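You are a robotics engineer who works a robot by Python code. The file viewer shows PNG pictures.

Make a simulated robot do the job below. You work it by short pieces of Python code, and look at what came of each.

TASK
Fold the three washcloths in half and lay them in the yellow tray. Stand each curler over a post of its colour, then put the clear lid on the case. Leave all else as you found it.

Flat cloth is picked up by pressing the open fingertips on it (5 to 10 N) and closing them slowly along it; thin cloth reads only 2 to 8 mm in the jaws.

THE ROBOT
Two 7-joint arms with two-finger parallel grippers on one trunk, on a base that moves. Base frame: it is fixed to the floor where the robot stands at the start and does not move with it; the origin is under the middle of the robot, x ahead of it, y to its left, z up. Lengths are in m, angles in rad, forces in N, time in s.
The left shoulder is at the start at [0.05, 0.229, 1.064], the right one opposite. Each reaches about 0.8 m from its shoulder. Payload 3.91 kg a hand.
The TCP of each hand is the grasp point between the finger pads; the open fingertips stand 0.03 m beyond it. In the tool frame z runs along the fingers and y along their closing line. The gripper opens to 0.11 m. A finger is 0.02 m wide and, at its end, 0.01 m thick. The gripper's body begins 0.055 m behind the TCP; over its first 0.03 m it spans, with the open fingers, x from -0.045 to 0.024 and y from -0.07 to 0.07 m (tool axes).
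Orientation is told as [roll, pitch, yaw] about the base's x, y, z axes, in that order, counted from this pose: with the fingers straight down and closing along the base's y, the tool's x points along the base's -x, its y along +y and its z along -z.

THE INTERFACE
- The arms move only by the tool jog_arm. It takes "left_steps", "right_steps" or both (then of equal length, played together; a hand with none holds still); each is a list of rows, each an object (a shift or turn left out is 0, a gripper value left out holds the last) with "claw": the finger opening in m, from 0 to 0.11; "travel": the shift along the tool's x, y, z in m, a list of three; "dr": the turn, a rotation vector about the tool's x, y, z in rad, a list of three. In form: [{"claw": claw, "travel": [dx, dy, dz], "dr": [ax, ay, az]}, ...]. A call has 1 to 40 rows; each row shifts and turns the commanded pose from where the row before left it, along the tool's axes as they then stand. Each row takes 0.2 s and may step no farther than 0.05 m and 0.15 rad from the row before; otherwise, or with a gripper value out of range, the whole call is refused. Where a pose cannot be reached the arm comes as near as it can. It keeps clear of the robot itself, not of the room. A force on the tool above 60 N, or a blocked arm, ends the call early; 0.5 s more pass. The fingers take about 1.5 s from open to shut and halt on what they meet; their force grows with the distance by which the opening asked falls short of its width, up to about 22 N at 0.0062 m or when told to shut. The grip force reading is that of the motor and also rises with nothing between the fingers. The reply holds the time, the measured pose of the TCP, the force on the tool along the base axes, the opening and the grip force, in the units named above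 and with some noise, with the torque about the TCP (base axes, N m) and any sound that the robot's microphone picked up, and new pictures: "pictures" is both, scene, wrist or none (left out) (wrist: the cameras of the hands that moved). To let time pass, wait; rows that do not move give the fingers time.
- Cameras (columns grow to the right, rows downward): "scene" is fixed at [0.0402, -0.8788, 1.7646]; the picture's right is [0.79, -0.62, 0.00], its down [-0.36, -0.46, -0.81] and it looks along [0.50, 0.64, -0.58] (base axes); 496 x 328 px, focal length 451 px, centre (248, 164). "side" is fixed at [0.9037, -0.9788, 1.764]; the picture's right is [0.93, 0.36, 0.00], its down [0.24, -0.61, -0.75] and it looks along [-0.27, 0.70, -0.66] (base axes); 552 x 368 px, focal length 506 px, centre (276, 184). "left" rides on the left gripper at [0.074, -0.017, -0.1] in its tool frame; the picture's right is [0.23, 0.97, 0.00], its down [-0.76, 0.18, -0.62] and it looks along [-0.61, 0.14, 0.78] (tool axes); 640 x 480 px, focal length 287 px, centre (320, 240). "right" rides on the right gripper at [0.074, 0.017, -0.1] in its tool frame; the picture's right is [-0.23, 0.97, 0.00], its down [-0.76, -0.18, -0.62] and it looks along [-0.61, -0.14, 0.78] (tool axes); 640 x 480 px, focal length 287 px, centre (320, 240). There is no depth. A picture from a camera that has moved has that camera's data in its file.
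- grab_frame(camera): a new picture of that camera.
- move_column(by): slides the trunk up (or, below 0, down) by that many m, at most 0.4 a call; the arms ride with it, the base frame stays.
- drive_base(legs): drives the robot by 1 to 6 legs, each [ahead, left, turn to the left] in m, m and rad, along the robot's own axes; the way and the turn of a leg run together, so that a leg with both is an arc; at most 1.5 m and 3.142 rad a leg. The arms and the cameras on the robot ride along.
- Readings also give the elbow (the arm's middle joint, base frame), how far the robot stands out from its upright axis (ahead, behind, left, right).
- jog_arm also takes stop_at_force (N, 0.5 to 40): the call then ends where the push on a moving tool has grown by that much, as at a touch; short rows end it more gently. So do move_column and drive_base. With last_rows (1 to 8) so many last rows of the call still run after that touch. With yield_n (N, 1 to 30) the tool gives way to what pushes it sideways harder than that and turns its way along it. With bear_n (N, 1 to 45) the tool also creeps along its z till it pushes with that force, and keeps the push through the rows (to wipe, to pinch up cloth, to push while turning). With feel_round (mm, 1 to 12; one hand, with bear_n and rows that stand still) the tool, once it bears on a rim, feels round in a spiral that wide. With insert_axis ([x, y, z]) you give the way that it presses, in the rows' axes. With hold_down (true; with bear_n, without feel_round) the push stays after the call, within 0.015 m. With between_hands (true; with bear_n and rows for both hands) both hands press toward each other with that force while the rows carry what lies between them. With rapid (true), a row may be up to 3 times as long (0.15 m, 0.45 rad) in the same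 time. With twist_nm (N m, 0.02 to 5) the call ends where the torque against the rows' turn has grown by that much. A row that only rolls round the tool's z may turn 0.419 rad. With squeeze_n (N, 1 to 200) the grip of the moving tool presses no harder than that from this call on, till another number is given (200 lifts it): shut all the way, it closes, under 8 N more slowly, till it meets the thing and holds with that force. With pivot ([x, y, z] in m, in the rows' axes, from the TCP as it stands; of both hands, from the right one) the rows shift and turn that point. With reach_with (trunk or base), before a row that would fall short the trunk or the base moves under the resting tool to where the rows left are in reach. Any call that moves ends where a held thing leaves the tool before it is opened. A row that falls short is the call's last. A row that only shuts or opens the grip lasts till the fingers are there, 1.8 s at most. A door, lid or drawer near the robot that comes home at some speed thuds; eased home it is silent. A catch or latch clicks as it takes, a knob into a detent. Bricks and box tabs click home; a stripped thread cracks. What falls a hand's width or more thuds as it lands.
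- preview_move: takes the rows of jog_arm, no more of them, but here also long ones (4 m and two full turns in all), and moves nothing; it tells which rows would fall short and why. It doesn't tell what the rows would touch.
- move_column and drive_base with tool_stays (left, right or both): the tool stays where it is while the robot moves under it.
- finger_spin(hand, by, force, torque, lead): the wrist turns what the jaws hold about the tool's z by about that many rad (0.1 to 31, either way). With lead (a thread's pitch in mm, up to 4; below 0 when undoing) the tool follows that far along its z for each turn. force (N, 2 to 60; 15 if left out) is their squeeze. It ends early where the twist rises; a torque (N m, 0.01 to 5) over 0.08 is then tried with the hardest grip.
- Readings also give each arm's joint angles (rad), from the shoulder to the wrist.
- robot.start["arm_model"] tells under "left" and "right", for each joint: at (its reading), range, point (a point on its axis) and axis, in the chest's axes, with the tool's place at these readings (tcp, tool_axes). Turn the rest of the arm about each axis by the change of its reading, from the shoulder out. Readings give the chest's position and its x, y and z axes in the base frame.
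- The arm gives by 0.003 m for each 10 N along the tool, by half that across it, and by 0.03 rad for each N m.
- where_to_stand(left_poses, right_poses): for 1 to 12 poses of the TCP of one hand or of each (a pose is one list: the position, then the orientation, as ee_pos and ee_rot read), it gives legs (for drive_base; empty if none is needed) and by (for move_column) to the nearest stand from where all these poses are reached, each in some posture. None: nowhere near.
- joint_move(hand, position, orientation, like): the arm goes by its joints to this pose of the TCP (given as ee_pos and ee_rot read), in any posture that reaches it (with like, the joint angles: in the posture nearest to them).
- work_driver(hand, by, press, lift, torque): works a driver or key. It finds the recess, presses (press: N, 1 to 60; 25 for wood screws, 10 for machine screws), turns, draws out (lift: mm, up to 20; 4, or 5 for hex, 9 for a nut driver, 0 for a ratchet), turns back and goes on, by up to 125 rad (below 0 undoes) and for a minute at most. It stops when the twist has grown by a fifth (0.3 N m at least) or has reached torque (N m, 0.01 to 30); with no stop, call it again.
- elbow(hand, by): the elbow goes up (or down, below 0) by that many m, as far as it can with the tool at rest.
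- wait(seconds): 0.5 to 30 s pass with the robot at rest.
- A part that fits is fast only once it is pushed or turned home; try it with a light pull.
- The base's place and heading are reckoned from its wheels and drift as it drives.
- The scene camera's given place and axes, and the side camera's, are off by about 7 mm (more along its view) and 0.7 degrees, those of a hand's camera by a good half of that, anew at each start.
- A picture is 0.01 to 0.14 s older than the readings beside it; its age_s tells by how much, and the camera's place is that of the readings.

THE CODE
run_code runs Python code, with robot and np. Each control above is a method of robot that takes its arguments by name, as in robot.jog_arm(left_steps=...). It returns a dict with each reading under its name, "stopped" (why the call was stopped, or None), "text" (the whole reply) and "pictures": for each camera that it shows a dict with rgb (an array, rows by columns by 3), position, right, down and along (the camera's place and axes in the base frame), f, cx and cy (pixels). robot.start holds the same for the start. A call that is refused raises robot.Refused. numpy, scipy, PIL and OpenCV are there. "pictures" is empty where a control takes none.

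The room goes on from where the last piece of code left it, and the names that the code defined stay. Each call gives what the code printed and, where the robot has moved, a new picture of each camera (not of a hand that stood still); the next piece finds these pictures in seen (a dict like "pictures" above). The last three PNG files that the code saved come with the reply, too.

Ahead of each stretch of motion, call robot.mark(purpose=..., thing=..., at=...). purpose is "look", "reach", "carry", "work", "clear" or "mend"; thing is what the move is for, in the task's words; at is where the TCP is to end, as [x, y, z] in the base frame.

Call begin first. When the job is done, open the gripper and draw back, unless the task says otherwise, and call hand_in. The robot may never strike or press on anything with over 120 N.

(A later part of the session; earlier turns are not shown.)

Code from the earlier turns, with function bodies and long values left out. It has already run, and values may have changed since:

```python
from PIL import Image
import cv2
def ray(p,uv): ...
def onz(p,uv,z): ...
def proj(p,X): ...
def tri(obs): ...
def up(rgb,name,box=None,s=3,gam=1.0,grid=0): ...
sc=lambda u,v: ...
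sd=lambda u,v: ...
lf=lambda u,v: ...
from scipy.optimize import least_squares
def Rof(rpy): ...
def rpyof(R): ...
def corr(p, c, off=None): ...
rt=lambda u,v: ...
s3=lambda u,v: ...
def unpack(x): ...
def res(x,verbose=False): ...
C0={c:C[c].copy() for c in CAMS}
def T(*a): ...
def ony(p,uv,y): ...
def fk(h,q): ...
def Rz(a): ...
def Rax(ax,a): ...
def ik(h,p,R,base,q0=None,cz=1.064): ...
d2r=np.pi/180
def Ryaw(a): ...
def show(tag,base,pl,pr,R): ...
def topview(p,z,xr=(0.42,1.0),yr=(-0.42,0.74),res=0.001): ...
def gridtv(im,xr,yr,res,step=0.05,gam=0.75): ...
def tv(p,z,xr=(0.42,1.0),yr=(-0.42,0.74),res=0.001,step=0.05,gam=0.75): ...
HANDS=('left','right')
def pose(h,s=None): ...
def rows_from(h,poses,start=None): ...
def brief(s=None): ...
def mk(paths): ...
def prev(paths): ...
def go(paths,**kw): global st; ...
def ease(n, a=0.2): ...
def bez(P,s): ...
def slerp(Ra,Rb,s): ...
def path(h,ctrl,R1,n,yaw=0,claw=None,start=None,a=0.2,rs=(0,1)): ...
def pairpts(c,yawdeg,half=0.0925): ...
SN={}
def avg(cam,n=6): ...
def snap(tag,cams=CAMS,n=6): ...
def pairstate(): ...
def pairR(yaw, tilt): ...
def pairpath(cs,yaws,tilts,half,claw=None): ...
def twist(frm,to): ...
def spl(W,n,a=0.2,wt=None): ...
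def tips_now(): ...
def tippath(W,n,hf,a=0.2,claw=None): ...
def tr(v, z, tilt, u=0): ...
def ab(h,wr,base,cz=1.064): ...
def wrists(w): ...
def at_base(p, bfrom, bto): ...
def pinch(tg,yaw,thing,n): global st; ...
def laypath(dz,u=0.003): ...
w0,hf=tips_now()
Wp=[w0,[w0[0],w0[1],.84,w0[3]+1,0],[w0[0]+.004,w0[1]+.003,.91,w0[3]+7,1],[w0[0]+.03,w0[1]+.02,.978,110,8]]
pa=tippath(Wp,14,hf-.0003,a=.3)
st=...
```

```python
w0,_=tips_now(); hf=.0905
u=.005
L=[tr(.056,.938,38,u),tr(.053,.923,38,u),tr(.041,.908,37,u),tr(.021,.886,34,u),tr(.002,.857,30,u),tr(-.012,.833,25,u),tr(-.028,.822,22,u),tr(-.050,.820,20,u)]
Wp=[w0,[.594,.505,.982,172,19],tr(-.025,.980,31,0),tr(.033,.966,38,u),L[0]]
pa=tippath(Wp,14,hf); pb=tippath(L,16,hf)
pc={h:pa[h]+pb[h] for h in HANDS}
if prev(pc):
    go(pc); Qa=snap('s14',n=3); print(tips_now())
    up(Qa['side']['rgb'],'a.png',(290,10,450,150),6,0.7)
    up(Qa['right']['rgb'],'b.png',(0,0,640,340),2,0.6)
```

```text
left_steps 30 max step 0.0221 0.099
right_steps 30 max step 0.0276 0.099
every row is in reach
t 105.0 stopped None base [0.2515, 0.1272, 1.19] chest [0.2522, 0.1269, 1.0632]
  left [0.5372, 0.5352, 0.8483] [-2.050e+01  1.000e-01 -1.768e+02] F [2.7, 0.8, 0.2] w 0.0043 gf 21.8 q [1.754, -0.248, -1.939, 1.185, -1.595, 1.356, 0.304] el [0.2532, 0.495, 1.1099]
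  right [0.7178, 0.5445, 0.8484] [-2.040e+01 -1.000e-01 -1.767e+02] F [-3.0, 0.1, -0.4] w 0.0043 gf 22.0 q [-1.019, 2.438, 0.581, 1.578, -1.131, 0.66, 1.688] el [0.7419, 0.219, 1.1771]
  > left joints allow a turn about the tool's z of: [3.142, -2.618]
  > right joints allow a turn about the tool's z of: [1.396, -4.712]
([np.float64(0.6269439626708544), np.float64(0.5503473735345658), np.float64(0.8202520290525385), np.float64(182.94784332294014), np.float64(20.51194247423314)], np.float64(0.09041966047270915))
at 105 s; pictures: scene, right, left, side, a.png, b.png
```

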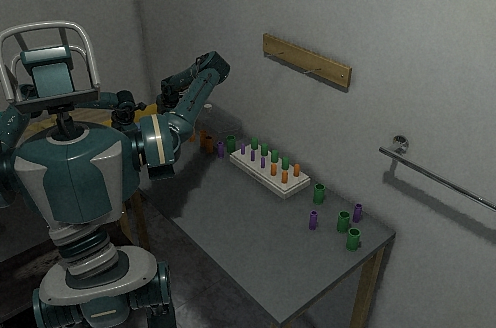

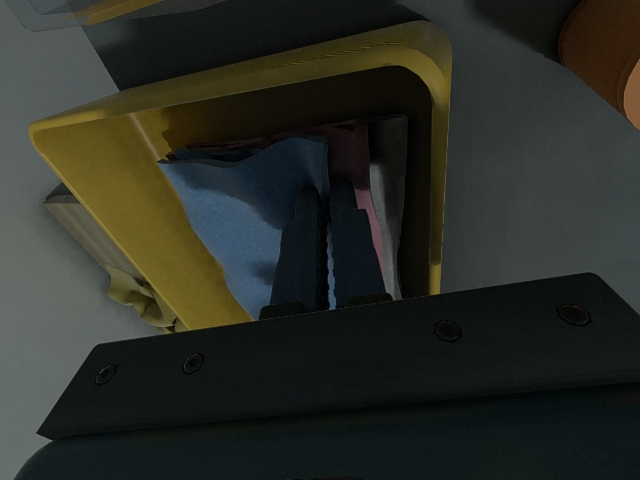

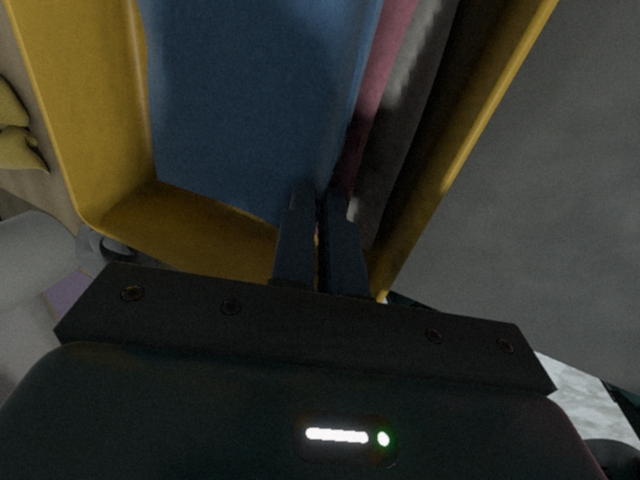

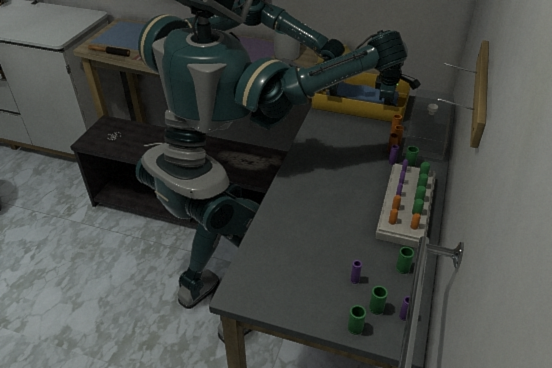

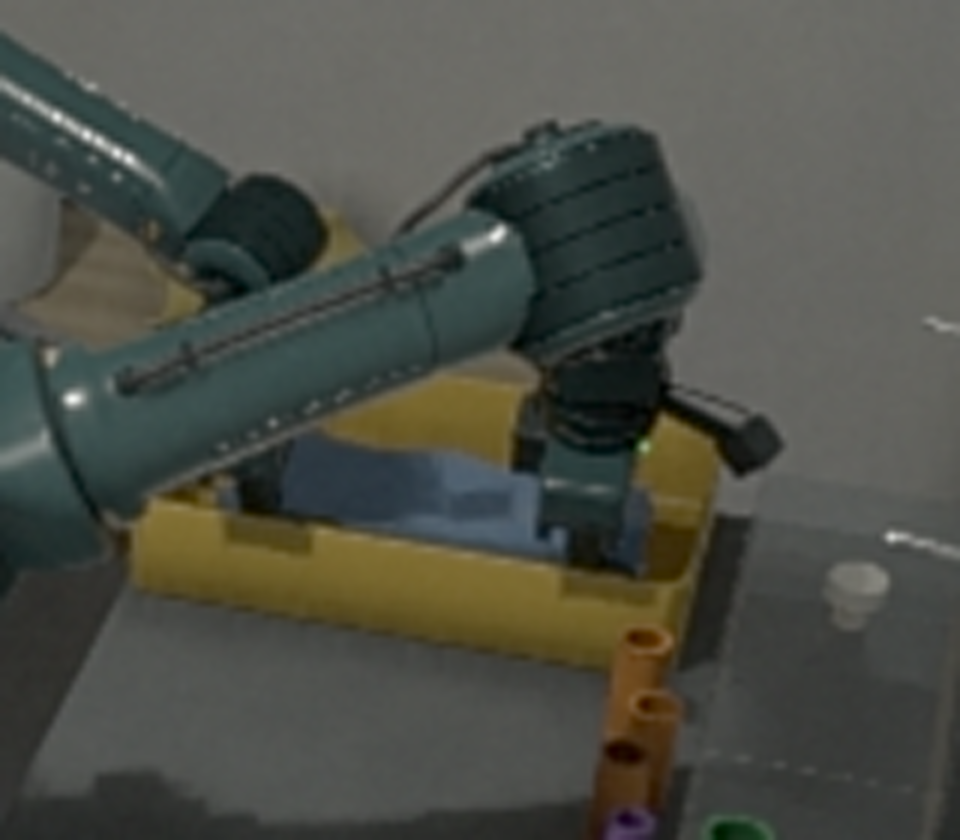

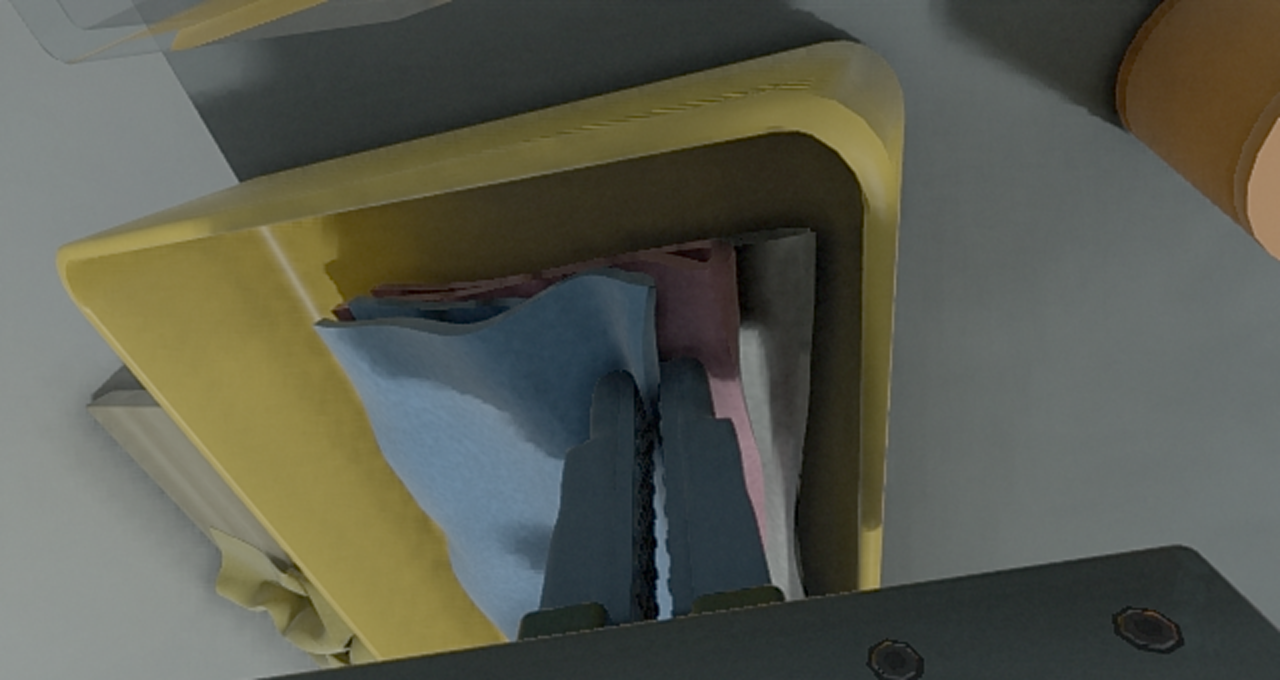

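```python
robot.mark(purpose='clear',thing='blue washcloth',at=[.53,.51,.94])
st=robot.jog_arm(left_steps=[{'claw':.018}],right_steps=[{'claw':.018}]); brief()
w0,_=tips_now()
Wp=[w0,tr(-.056,.838,18,u),tr(-.060,.865,13,u),tr(-.075,.915,6,0)]
pa=tippath(Wp,8,hf,claw=[.018]*6+[.04]*2)
if prev(pa):
    go(pa); Qa=snap('s15',n=4)
    up(Qa['side']['rgb'],'a.png',(290,10,450,150),6,0.7)
    up(Qa['right']['rgb'],'b.png',(0,0,480,340),3,0.6)
    xr,yr=(0.40,0.9),(0.35,0.8)
    Image.fromarray(np.hstack([tv(Qa['left'],.81,xr,yr,.0007),tv(Qa['right'],.81,xr,yr,.0007,gam=.6)])).save('c.png')
```

```text
t 105.7 stopped None base [0.2515, 0.1272, 1.19] chest [0.2522, 0.127, 1.0632]
  left [0.5367, 0.5348, 0.8484] [ -20.1   -0.3 -176.8] F [0.2, 0.5, 0.2] w 0.0182 gf 0.1 q [1.752, -0.248, -1.937, 1.182, -1.588, 1.361, 0.297] el [0.2532, 0.495, 1.1099]
  right [0.7178, 0.5446, 0.8474] [ -20.1    0.2 -176.7] F [-0.7, 0.0, -0.5] w 0.0182 gf 0.1 q [-1.019, 2.445, 0.578, 1.576, -1.134, 0.661, 1.695] el [0.7411, 0.221, 1.177]
  > left joints allow a turn about the tool's z of: [3.142, -2.618]
  > right joints allow a turn about the tool's z of: [1.396, -4.712]
left_steps 8 max step 0.0146 0.046
right_steps 8 max step 0.0146 0.046
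every row is in reach
t 107.7 stopped None base [0.2515, 0.1272, 1.19] chest [0.2522, 0.127, 1.0627]
  left [0.533, 0.5174, 0.9455] [  -5.8    0.5 -176.9] F [0.0, 0.2, -0.2] w 0.0403 gf 0.1 q [1.847, -0.169, -1.712, 1.129, -1.346, 1.527, 0.136] el [0.2319, 0.5019, 1.142]
  right [0.7139, 0.5274, 0.9459] [  -6.1   -0.2 -176.8] F [-0.3, -0.4, -0.9] w 0.0403 gf 0.0 q [-0.869, 2.515, 0.649, 1.445, -0.932, 1.147, 1.585] el [0.7201, 0.2181, 1.217]
  > left joints allow a turn about the tool's z of: [3.142, -2.967]
  > right joints allow a turn about the tool's z of: [1.396, -4.712]
at 108 s; pictures: scene, right, left, side, a.png, b.png, c.png
```

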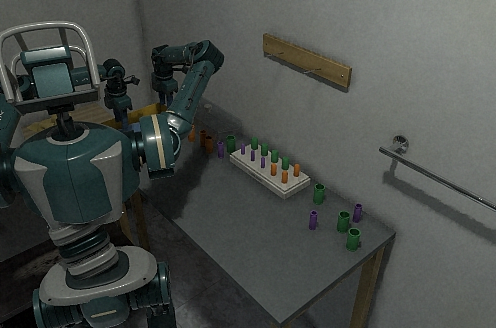

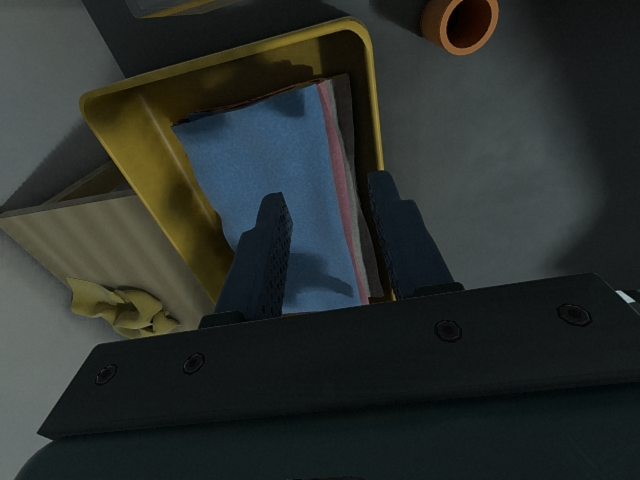

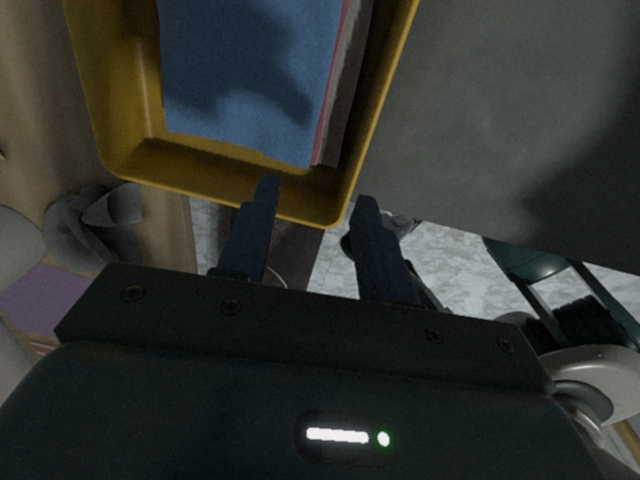

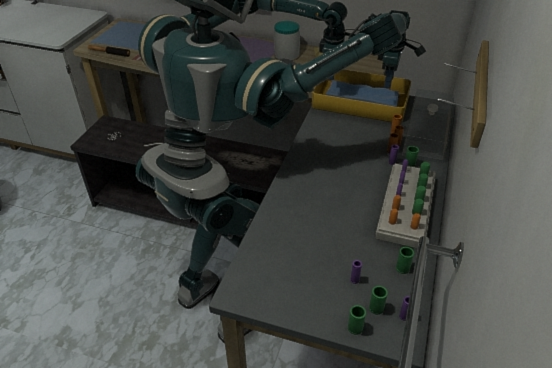

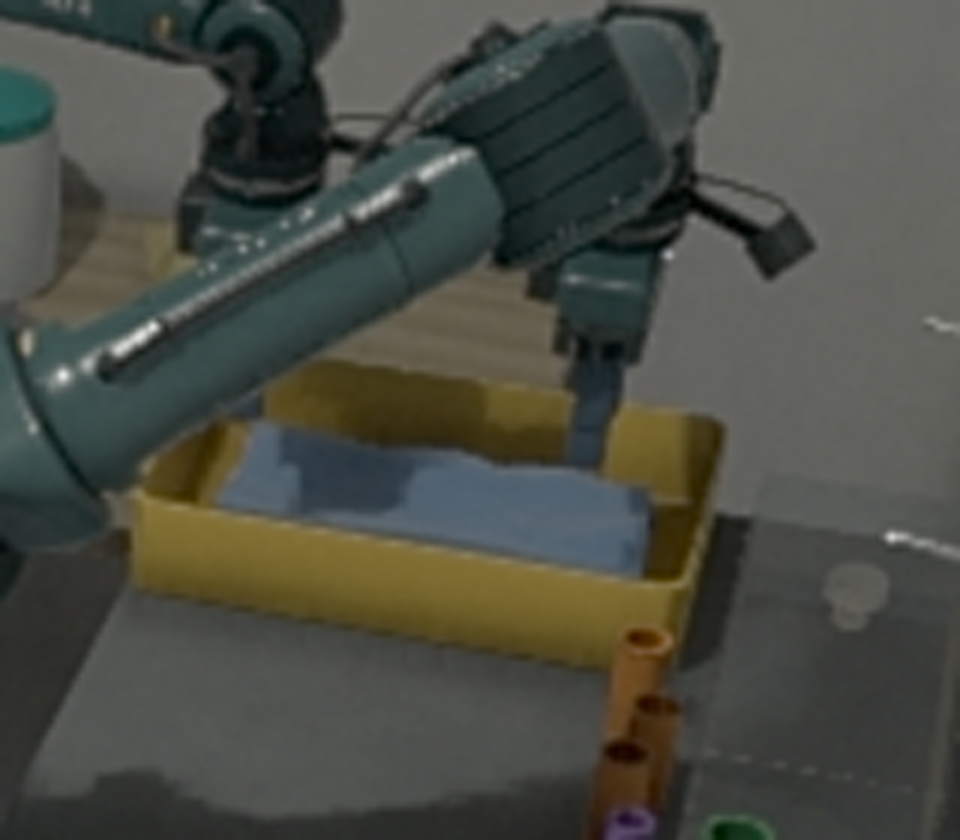

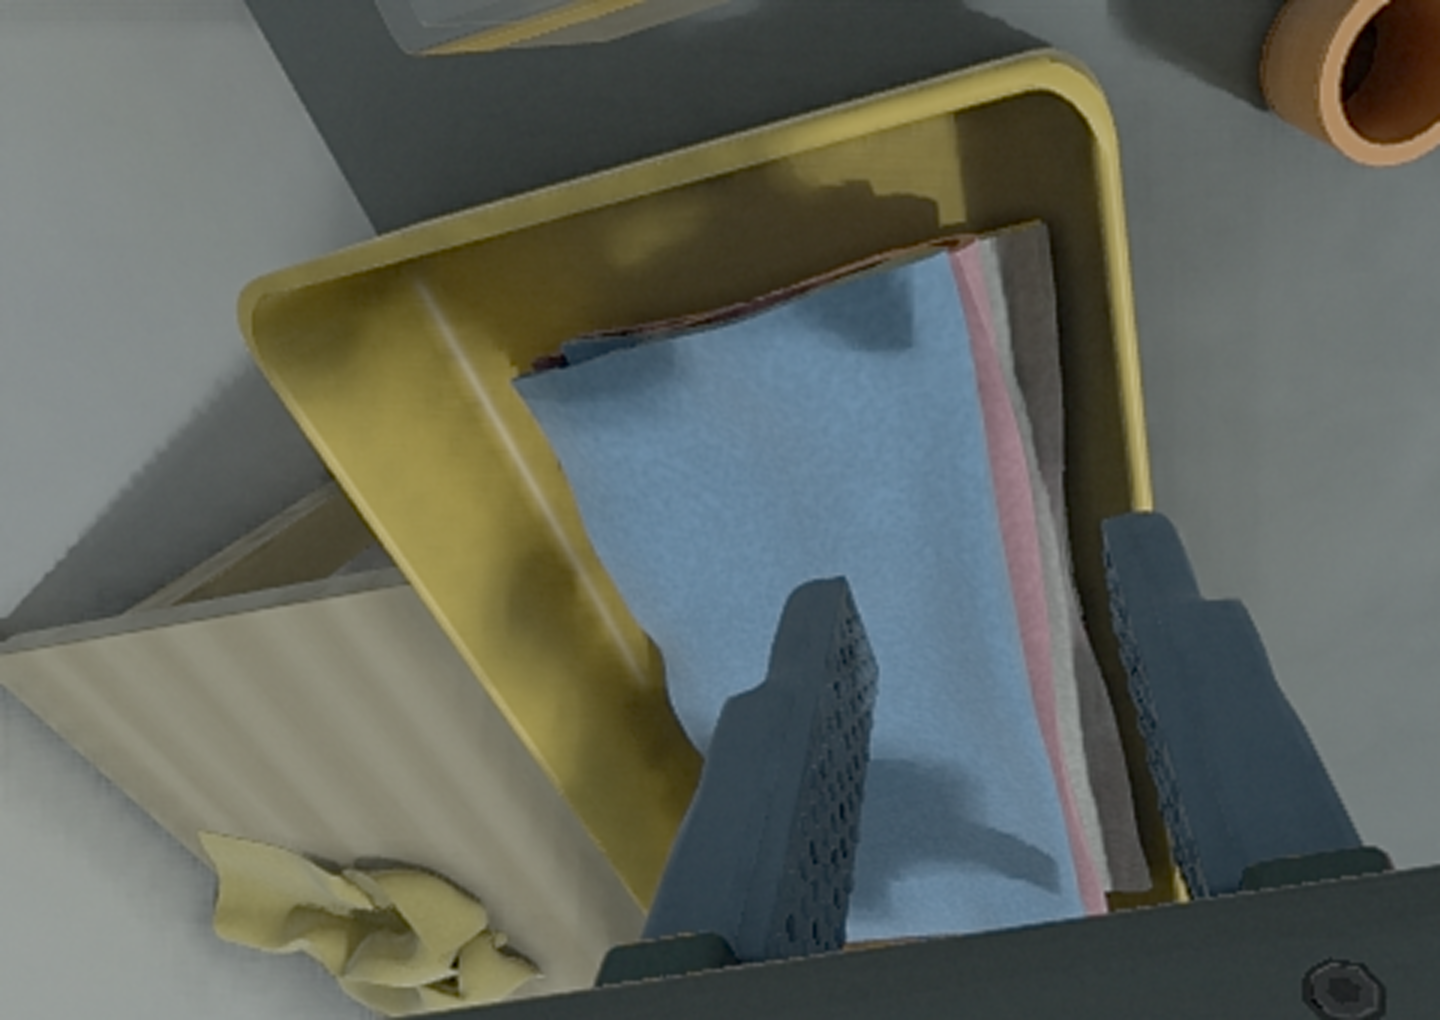

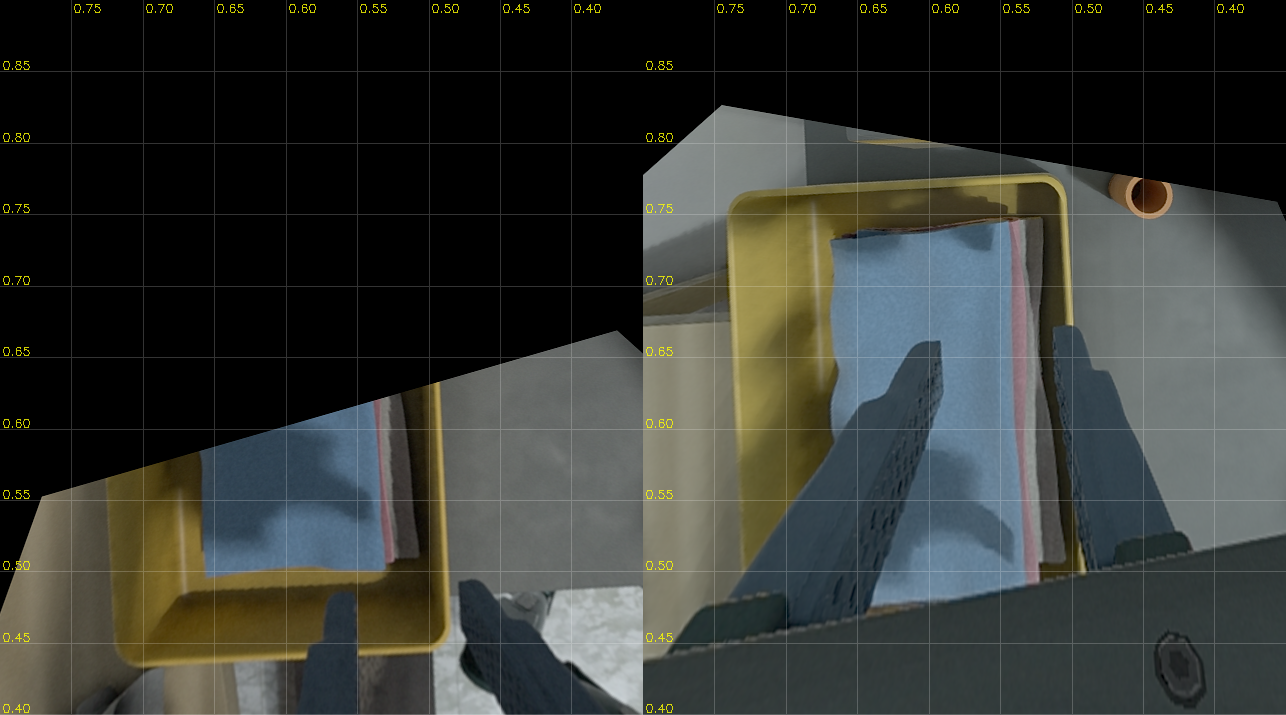

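```python
def Rg(yaw,tilt): return Rz(yaw*d2r)@Rax([0,1,0],-tilt*d2r)@Ryaw(180)
Bc=np.array([.30,.085,2*d2r])
def chk(h,tag,p,R):
    q0=np.array([1.7,.5,-1.8,1.5,-1.4,1.0,0.5]) if h=='left' else np.array([1.5,.6,-1.3,1.4,-1.6,1.0,.5])
    q,e,el,wr=ik(h,p,R,Bc,q0); print(h,tag,np.round(q,2),round(e,4),np.round(el,2),np.round(ab(h,wr,Bc),2))
for tag,p in dict(o1=(.762,.452,.854),p1=(.787,.287,.854),O3=(.896,-.006,.885),O3h=(.896,-.006,.96),O2=(.84,-.009,.885),knob=(.865,.48,.90),lidh=(.865,.1,1.0)).items(): chk('left',tag,p,Rg(3,35))
for tag,p in dict(G2=(.889,.155,.885),G2h=(.889,.155,.96),P2=(.832,.153,.885),g4=(.828,-.322,.854),p3=(.922,-.255,.854),p2=(.794,-.194,.854)).items(): chk('right',tag,p,Rg(3,35))
ims=[]
for s in('s4','s11'):
    q=corr(SN[s]['right'],C0['right']); ims.append(tv(q,.7865,(.72,.92),(.28,.66),.0003,.02,.55))
Image.fromarray(np.vstack(ims)).save('a.png')
q=corr(SN['s4']['right'],C0['right']); up(q['rgb'],'b.png',(0,0,340,300),4,0.5)
q=corr(SN['s1']['left'],C0['left']); up(q['rgb'],'c.png',(230,150,560,320),4,0.6)
```

```text
left o1 [ 1.66  1.37 -1.85  2.09 -2.14  0.97  0.93] 0.0 [0.41 0.62 1.07] [75.09  0.34]
left p1 [ 1.62  0.86 -1.82  2.08 -2.26  1.22  1.41] 0.0 [0.55 0.55 1.07] [46.81  0.34]
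left O3 [ 1.75 -0.22 -1.96  1.01 -1.8   1.13  1.38] 0.0 [0.64 0.24 1.11] [-13.56   0.55]
left O3h [ 1.89 -0.21 -1.91  1.   -1.67  1.2   1.29] 0.0 [0.63 0.24 1.15] [-13.82   0.56]
left O2 [ 1.78 -0.15 -1.91  1.29 -1.9   1.22  1.59] 0.0 [0.64 0.26 1.12] [-9.63  0.51]
left knob [ 1.78  1.12 -1.87  1.65 -1.85  0.94  0.66] 0.0 [0.48 0.59 1.09] [61.52  0.44]
left lidh [ 2.01  0.18 -1.85  1.47 -1.72  1.26  1.36] 0.0 [0.62 0.36 1.19] [8.21 0.48]
right G2 [ 1.54  0.06 -1.6   1.28 -2.17  1.33  1.29] 0.0 [ 0.67 -0.13  1.05] [-0.32  0.51]
right G2h [ 1.69  0.06 -1.57  1.27 -2.03  1.39  1.23] 0.0 [ 0.67 -0.13  1.1 ] [-0.52  0.52]
right P2 [ 1.52  0.12 -1.59  1.54 -2.22  1.45  1.45] 0.0 [ 0.67 -0.15  1.05] [3.13 0.47]
right g4 [ 1.32  1.39 -1.46  1.8  -1.94  0.9   0.52] 0.0 [ 0.44 -0.44  1.05] [75.8   0.41]
right p3 [ 1.37  1.02 -1.46  1.5  -1.98  0.97  0.57] 0.0 [ 0.54 -0.39  1.03] [54.96  0.47]
right p2 [ 1.29  1.23 -1.44  2.11 -2.22  1.13  0.99] 0.0 [ 0.49 -0.42  1.03] [67.01  0.34]
at 108 s; pictures: a.png, b.png, c.png
```

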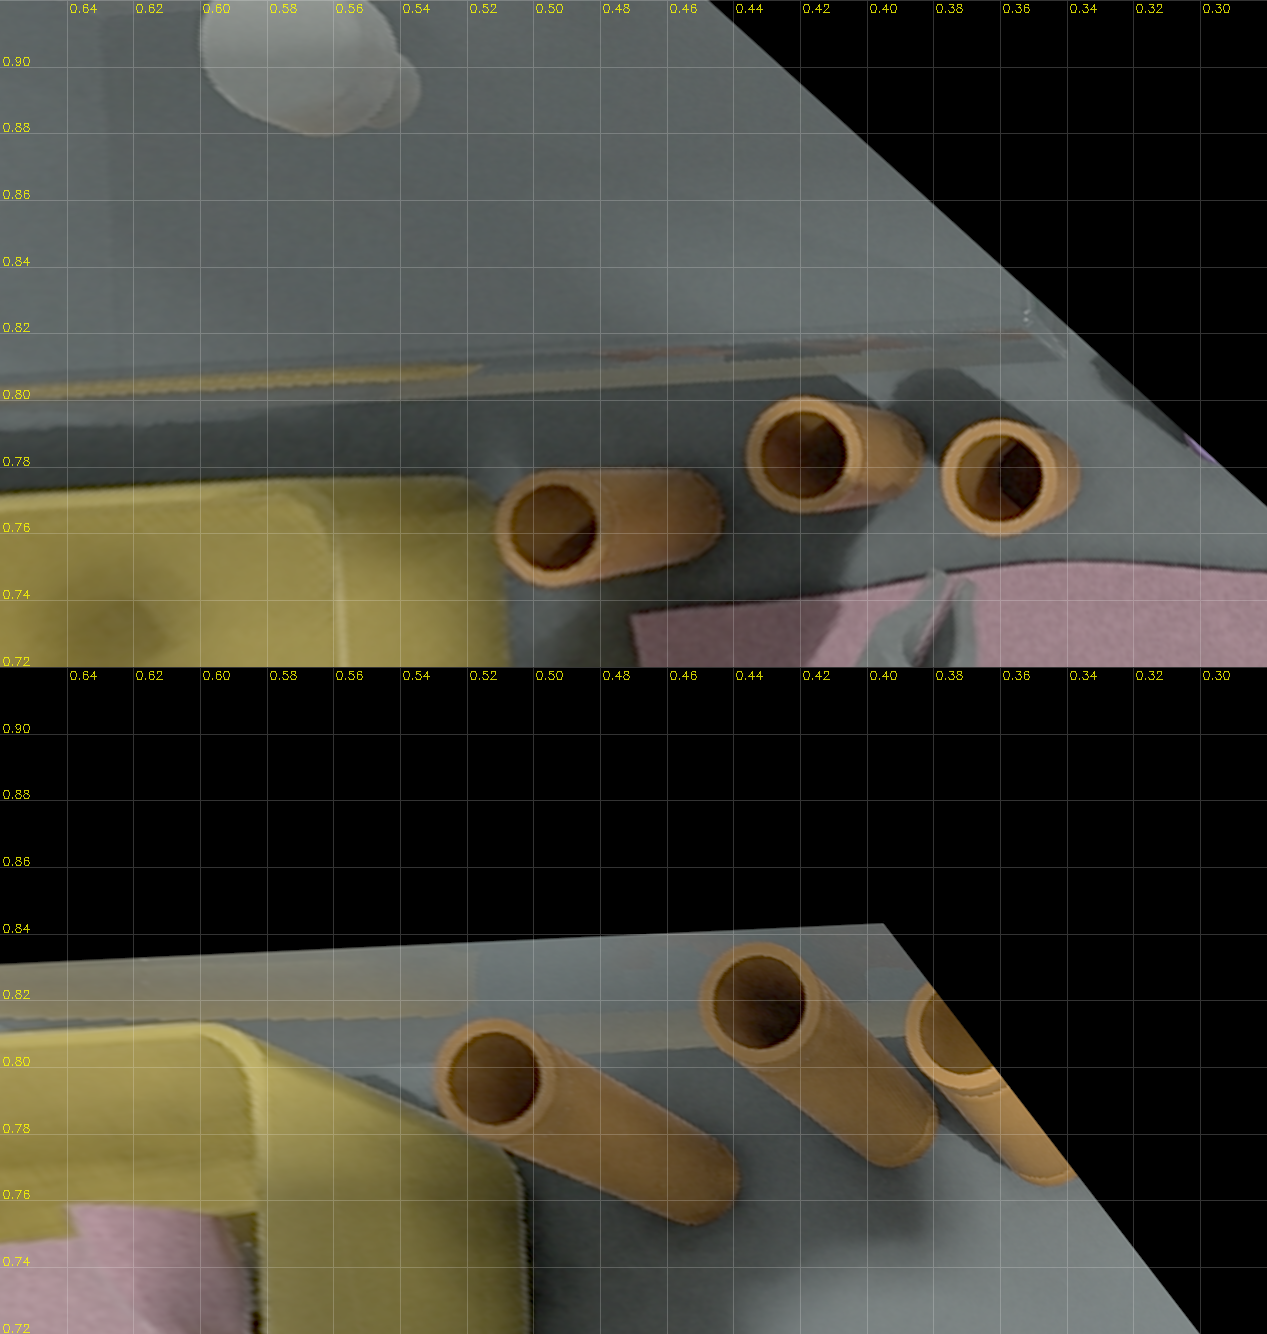

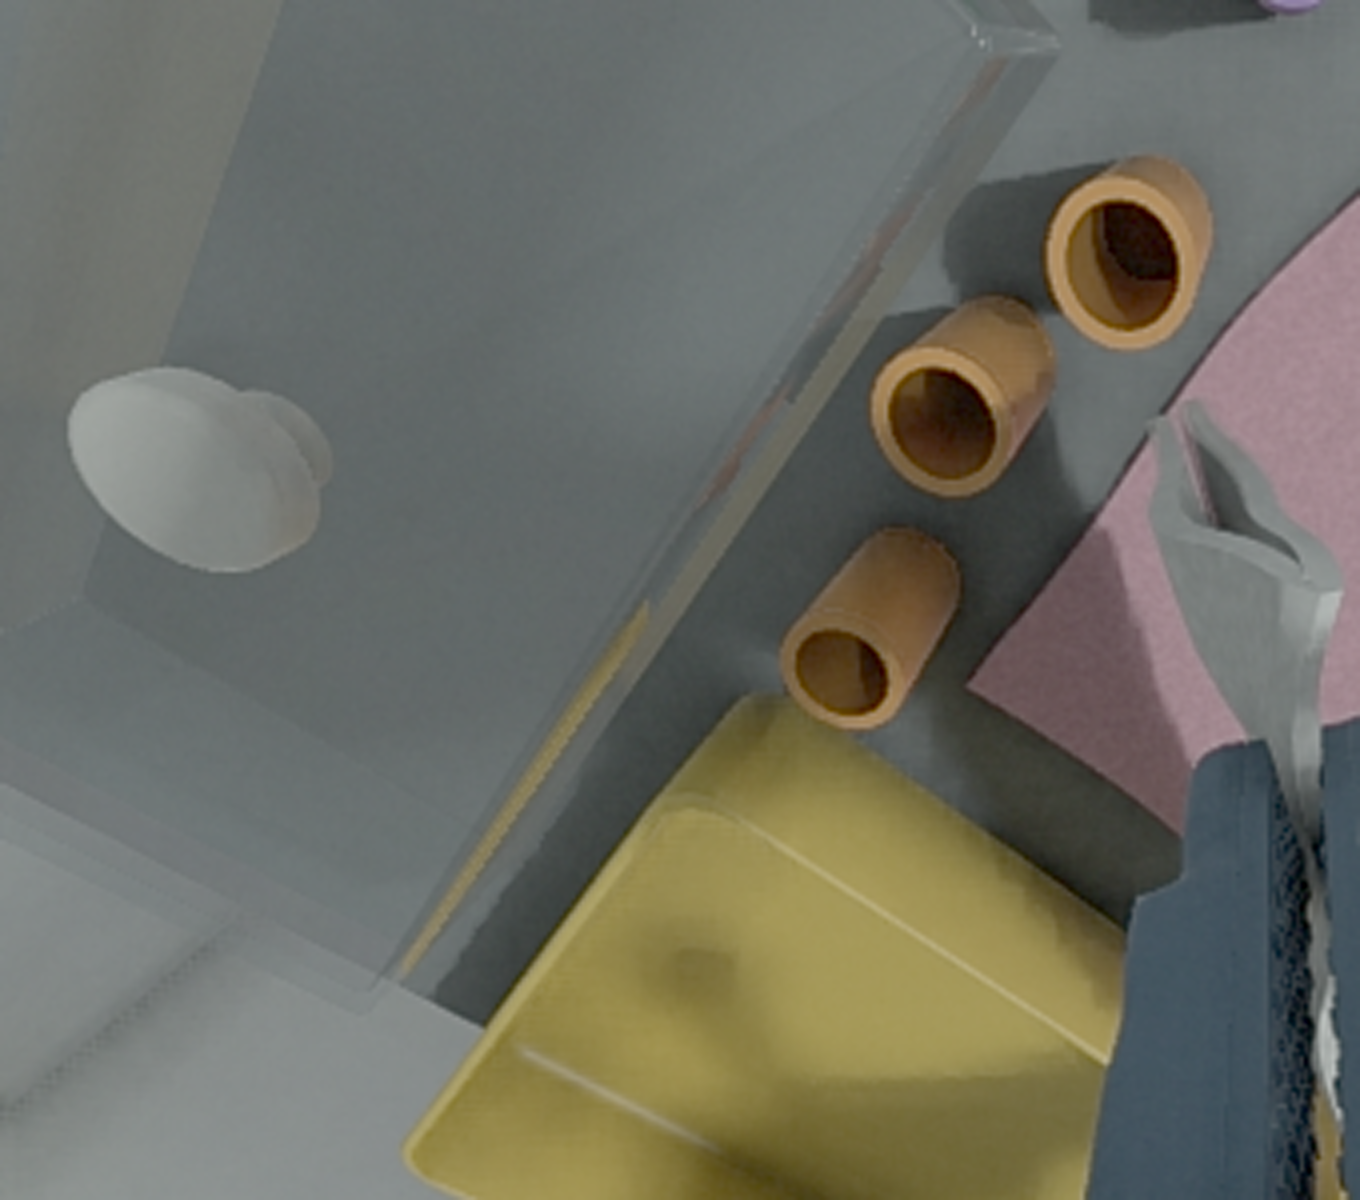

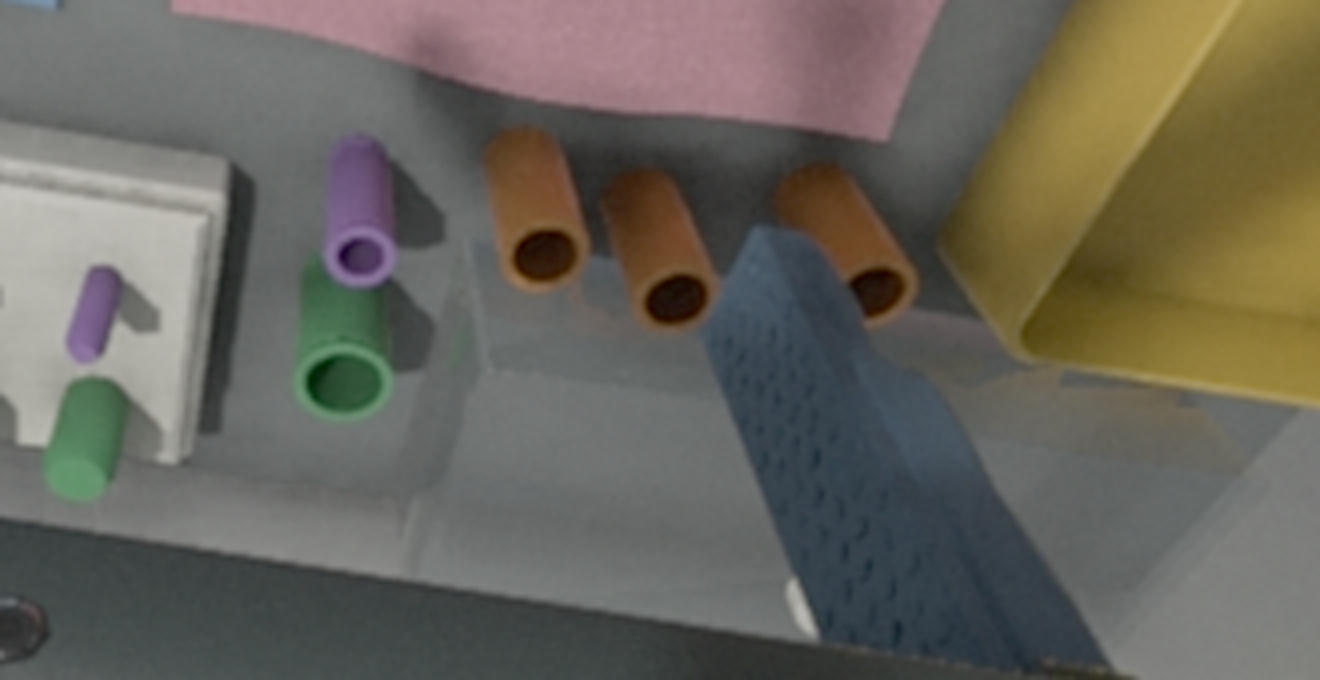

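```python
b0=np.array(st['robot x, y, heading']); dh=np.degrees(b0[2]-Bc[2])
goal={'left':np.array([.745,.19,.985]),'right':np.array([.66,-.27,.985])}
pa={}
for h in HANDS:
    q=at_base(goal[h],b0,Bc); e=np.array([q[0],q[1],goal[h][2]]); p0=pose(h)[0]; print(h,e)
    pa[h]=path(h,[(p0+e)/2+[0,0,.02],e],Rg(3+dh,35 if h=='left' else 15),12,claw=.047)
robot.mark(purpose='reach',thing='green curler',at=[.84,.293,.854])
if prev(pa):
    go(pa)
    if st['stopped'] is None:
        st=robot.drive_base(legs=[twist(b0,Bc)]); brief()
        Qa=snap('c0',n=6)
        up(Qa['left']['rgb'],'a.png',(0,0,640,340),2.3,0.7)
```

```text
left [0.33514829 0.57670302 0.985     ]
right [0.72164551 0.31317903 0.985     ]
left_steps 12 max step 0.0214 0.124
right_steps 12 max step 0.0221 0.115
every row is in reach
t 110.5 stopped None base [0.2516, 0.1272, 1.19] chest [0.2523, 0.1269, 1.063]
  left [0.3353, 0.5763, 0.9854] [  -0.2   35.1 -110.7] F [0.2, -0.1, -0.4] w 0.0472 gf 0.1 q [2.128, 0.553, -1.88, 2.126, -1.794, 1.325, 1.623] el [0.0089, 0.5311, 1.202]
  right [0.7215, 0.314, 0.9854] [   0.    15.2 -110.8] F [-0.4, 0.3, -0.9] w 0.0472 gf 0.1 q [-0.066, 1.583, 0.464, 2.238, -1.477, 1.667, 0.663] el [0.7779, -0.0079, 1.0742]
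  > left joints allow a turn about the tool's z of: [4.538, -1.396]
  > right joints allow a turn about the tool's z of: [2.269, -3.665]
t 113.9 stopped None base [0.299, 0.0877, 0.03] chest [0.3007, 0.0855, 1.0629]
  left [0.7465, 0.1885, 0.985] [  -0.3   35.  -177.3] F [0.4, 0.0, -0.1] w 0.0472 gf 0.1 q [2.126, 0.552, -1.88, 2.124, -1.794, 1.325, 1.621] el [0.575, 0.469, 1.202]
  right [0.6596, -0.2705, 0.985] [   0.2   14.8 -177.4] F [-0.3, 0.2, -1.2] w 0.0472 gf 0.1 q [-0.07, 1.592, 0.463, 2.234, -1.471, 1.663, 0.663] el [0.3871, -0.4511, 1.077]
at 114 s; pictures: scene, right, left, side, a.png
```

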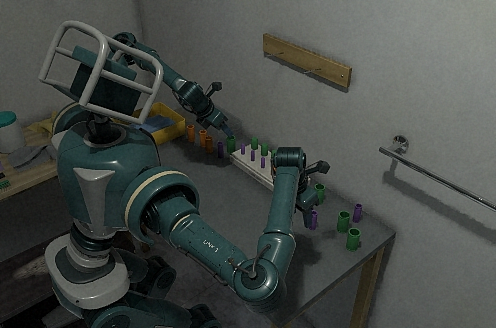

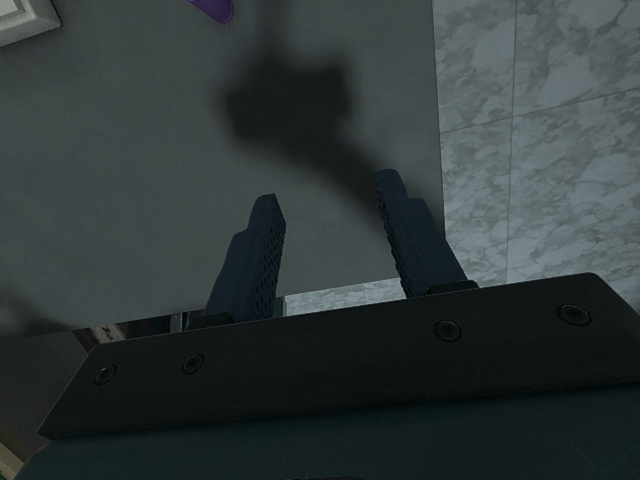

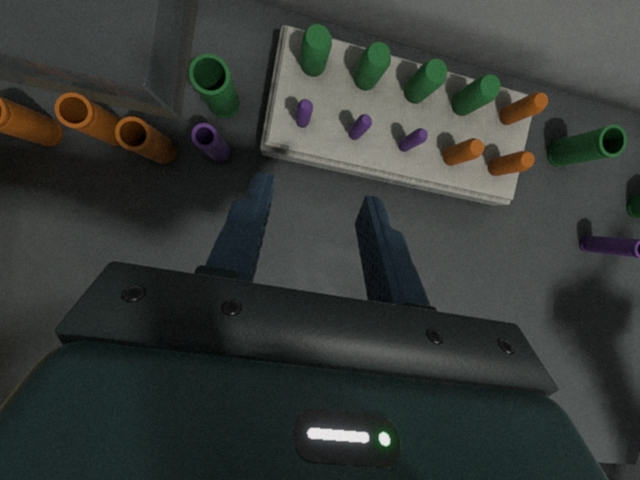

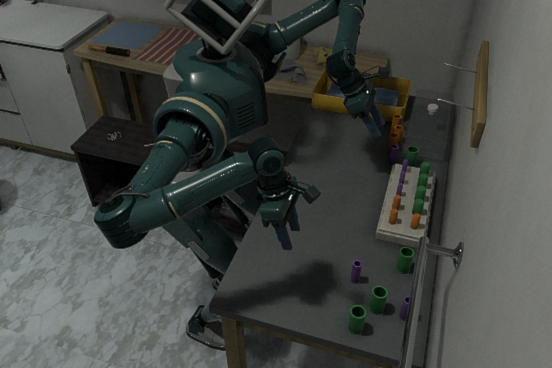

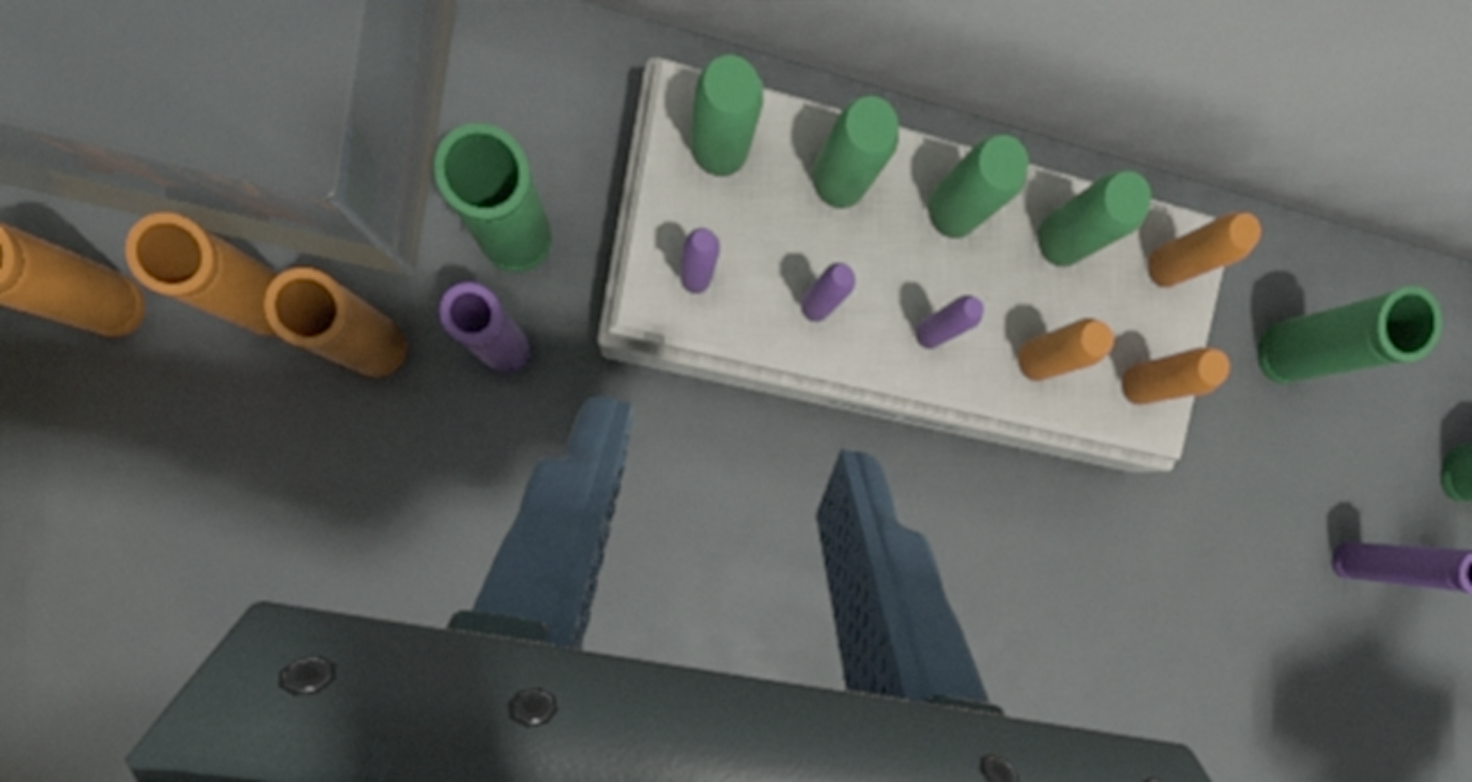

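```python
from scipy.ndimage import map_coordinates, gaussian_filter
from scipy.spatial import ConvexHull
def chroma(rgb,col):
    r,g,b=[rgb[...,i].astype(float) for i in range(3)]; s=r+g+b+15
    return {'g':(2*g-r-b)/s,'o':(r-b)*1.5/s,'p':(r+b-2*g)/s*1.3}[col]
def samp(im,uv): return map_coordinates(im,[uv[...,1]-.5,uv[...,0]-.5],order=1,mode='nearest')
def circ(x,y,z,r,n=72):
    a=np.linspace(0,2*np.pi,n,endpoint=False); return np.stack([x+r*np.cos(a),y+r*np.sin(a),np.full(n,z)],1)
def fit_ring(p,xy,z,r,sign=+1,w=.002,it=4,fixr=False,im=None):
    # edge on a level circle: sign=+1 dark inside / bright outside
    im=gaussian_filter(np.log(np.asarray(p['rgb'],float).sum(2)+20),0.6) if im is None else im
    x,y=xy; a=np.linspace(0,2*np.pi,60,endpoint=False); D=np.stack([np.cos(a),np.sin(a)],1)
    for k in range(it):
        t=np.linspace(-w,w,41); Pp=np.array([x,y])+D[:,None,:]*(r+t)[None,:,None]
        uv=proj(p,np.concatenate([Pp,np.full(Pp.shape[:2]+(1,),z)],-1).reshape(-1,3)).reshape(60,41,2)
        v=samp(im,uv); g=sign*gaussian_filter(np.gradient(v,axis=1),(0,1.5)); j=g.argmax(1); s=g.max(1)
        E=np.array([x,y])+D*(r+t[j])[:,None]; ok=(s>0.25*np.median(s))&(j>0)&(j<40)
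        f=lambda q:(np.linalg.norm(E[ok]-q[:2],axis=1)-(r if fixr else q[2]))/.0003
        so=least_squares(f,[x,y,r],loss='cauchy',x_scale=.001); x,y=so.x[:2]; r=r if fixr else so.x[2]
        w=max(.001,w*.7)
    return np.array([x,y]),r,float(np.median(np.abs(so.fun))*.3),int(ok.sum())
def hullpts(p,x,y,prof):
    P3=np.concatenate([circ(x,y,z,r,48) for z,r in prof]); uv=proj(p,P3); H=uv[ConvexHull(uv).vertices]; return H
def sdist(H,pts):
    A=H;B=np.roll(H,-1,0);e=B-A;n=np.stack([e[:,1],-e[:,0]],1);n/=np.linalg.norm(n,axis=1)[:,None]+1e-12
    return ((pts[:,None,:]-A[None])*n[None]).sum(2).max(1)
def edgepts(p,im,H,w):
    Hc=np.vstack([H,H[:1]]); d=np.concatenate([[0],np.cumsum(np.linalg.norm(np.diff(Hc,axis=0),axis=1))]); s=np.arange(0,d[-1],1.5)
    f=lambda s:np.stack([np.interp(s%d[-1],d,Hc[:,i]) for i in(0,1)],1)
    c=f(s); e=f(s+1)-f(s-1); n=np.stack([e[:,1],-e[:,0]],1); n/=np.linalg.norm(n,axis=1)[:,None]
    t=np.arange(-w,w+.01,.2); v=samp(im,c[:,None,:]+n[:,None,:]*t[None,:,None])
    g=-gaussian_filter(np.gradient(v,axis=1),(0,2)); j=g.argmax(1); sgt=g.max(1)
    E=c+n*t[j][:,None]; ok=(sgt>0.35*np.percentile(sgt,70))&(j>0)&(j<len(t)-1)&(E[:,0]>2)&(E[:,0]<638)&(E[:,1]>2)
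    return E[ok]
def lin_chroma(rgb,col):
    r,g,b=[rgb[...,i].astype(float) for i in range(3)]
    return {'g':(2*g-r-b),'o':(r-b)*1.5,'p':(r+b-2*g)*1.3}[col]
def fit_sil(p,col,q0,model,w=6,it=5,prior=None,mask=None):
    im=gaussian_filter(lin_chroma(p['rgb'],col),.5); q=np.array(q0,float)
    for k in range(it):
        E=edgepts(p,im,hullpts(p,*model(q)),w)
        if mask is not None: E=E[mask(E)]
        f=lambda q:np.concatenate([sdist(hullpts(p,*model(q)),E)/.5]+([prior(q)] if prior else []))
        so=least_squares(f,q,loss='cauchy',x_scale=.001,diff_step=None); q=so.x; w=max(2.5,w*.65)
    return q,float(np.median(np.abs(so.fun))*.5),len(E)
def draw(p,items,name,box,s=3,gam=.7,rings=()):
    im=p['rgb'][box[1]:box[3],box[0]:box[2]]; im=(255*(np.clip(im,0,255)/255.)**gam).astype(np.uint8)
    im=cv2.resize(im,None,fx=s,fy=s,interpolation=cv2.INTER_CUBIC)
    for H in items:
        cv2.polylines(im,[np.round(((H-np.array(box[:2]))*s-.5)*16).astype(np.int32)],True,(255,0,0),1,cv2.LINE_AA,4)
    Image.fromarray(im).save(name)
pL=Qa['left']; ZT=.847; items=[]
CU={}
for n,uv,r in [('g1',(481,167),.0135),('p1',(470,307),.007),('o3',(304,304),.010),('o2',(170,251),.010)]:
    xy=onz(pL,np.array(uv)/2.3,ZT)[:2]; c,r,e,k=fit_ring(pL,xy,ZT,r,w=.003); CU[n]=c; print(n,np.round(c,4),round(r,4),round(e,2),k)
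    items.append(proj(pL,circ(*c,ZT,r)))
    q,e,k=fit_sil(pL,n[0],[c[0],c[1],r+.003,.787,ZT],lambda q:(q[0],q[1],[(q[3],q[2]),(q[4],q[2])]),prior=lambda q:np.array([(q[3]-.787)/.0001]))
    print('   sil',np.round(q,4),round(e,2),k)
posts={'G1':(731,82),'G2':(871,122),'G3':(1003,160),'G4':(1127,195),'O3':(1241,231),'P1':(703,243),'P2':(840,277),'P3':(968,309),'O1':(1095,338),'O2':(1211,367)}
PO={}
for n,uv in posts.items():
    xy=onz(pL,np.array(uv)/2.3,.867)[:2]; r={'G':.012,'O':.0085,'P':.0058}[n[0]]
    mod=lambda q:(q[0],q[1],[(.820,q[2]),(q[3]-.005,q[2]),(q[3],q[2]-.002)])
    q,e,k=fit_sil(pL,n[0].lower(),[xy[0],xy[1],r,.867],mod); PO[n]=q[:2]; print(n,np.round(q,4),round(e,2),k); items.append(hullpts(pL,*mod(q)))
draw(pL,items,'a.png',(40,0,560,200),3)
q=corr(SN['s12']['right'],C0['right']); up(q['rgb'],'b.png',(0,150,220,350),6,0.7)
q=corr(SN['s2']['right'],C0['right']); up(q['rgb'],'c.png',(0,150,220,350),6,0.7)
```

```text
g1 [0.8555 0.2938] 0.0133 0.1 60
   sil [0.8553 0.2933 0.0165 0.787  0.8484] 0.29 116
p1 [0.8033 0.2866] 0.0072 0.13 60
   sil [0.8038 0.2872 0.0111 0.787  0.8455] 0.11 61
o3 [0.7894 0.3431] 0.0103 0.06 60
   sil [0.7895 0.3429 0.014  0.787  0.8473] 0.11 105
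o2 [0.7956 0.3905] 0.0104 0.08 60
   sil [0.7957 0.3905 0.0138 0.787  0.8474] 0.11 109
G1 [0.9062 0.2105 0.0125 0.8607] 0.12 90
G2 [0.9089 0.1559 0.0126 0.8603] 0.11 85
G3 [0.9116 0.1012 0.0127 0.8601] 0.12 86
G4 [0.9141 0.0467 0.0125 0.8607] 0.28 80
O3 [ 0.9164 -0.0074  0.0094  0.8613] 0.29 77
P1 [0.8492 0.2075 0.0064 0.859 ] 0.1 47
P2 [0.8518 0.1529 0.0066 0.859 ] 0.29 49
P3 [0.8544 0.0985 0.0065 0.8595] 0.11 53
O1 [0.8569 0.0443 0.0094 0.8605] 0.11 71
O2 [ 0.8598 -0.0101  0.0094  0.8608] 0.1 68
at 114 s; pictures: a.png, b.png, c.png
```

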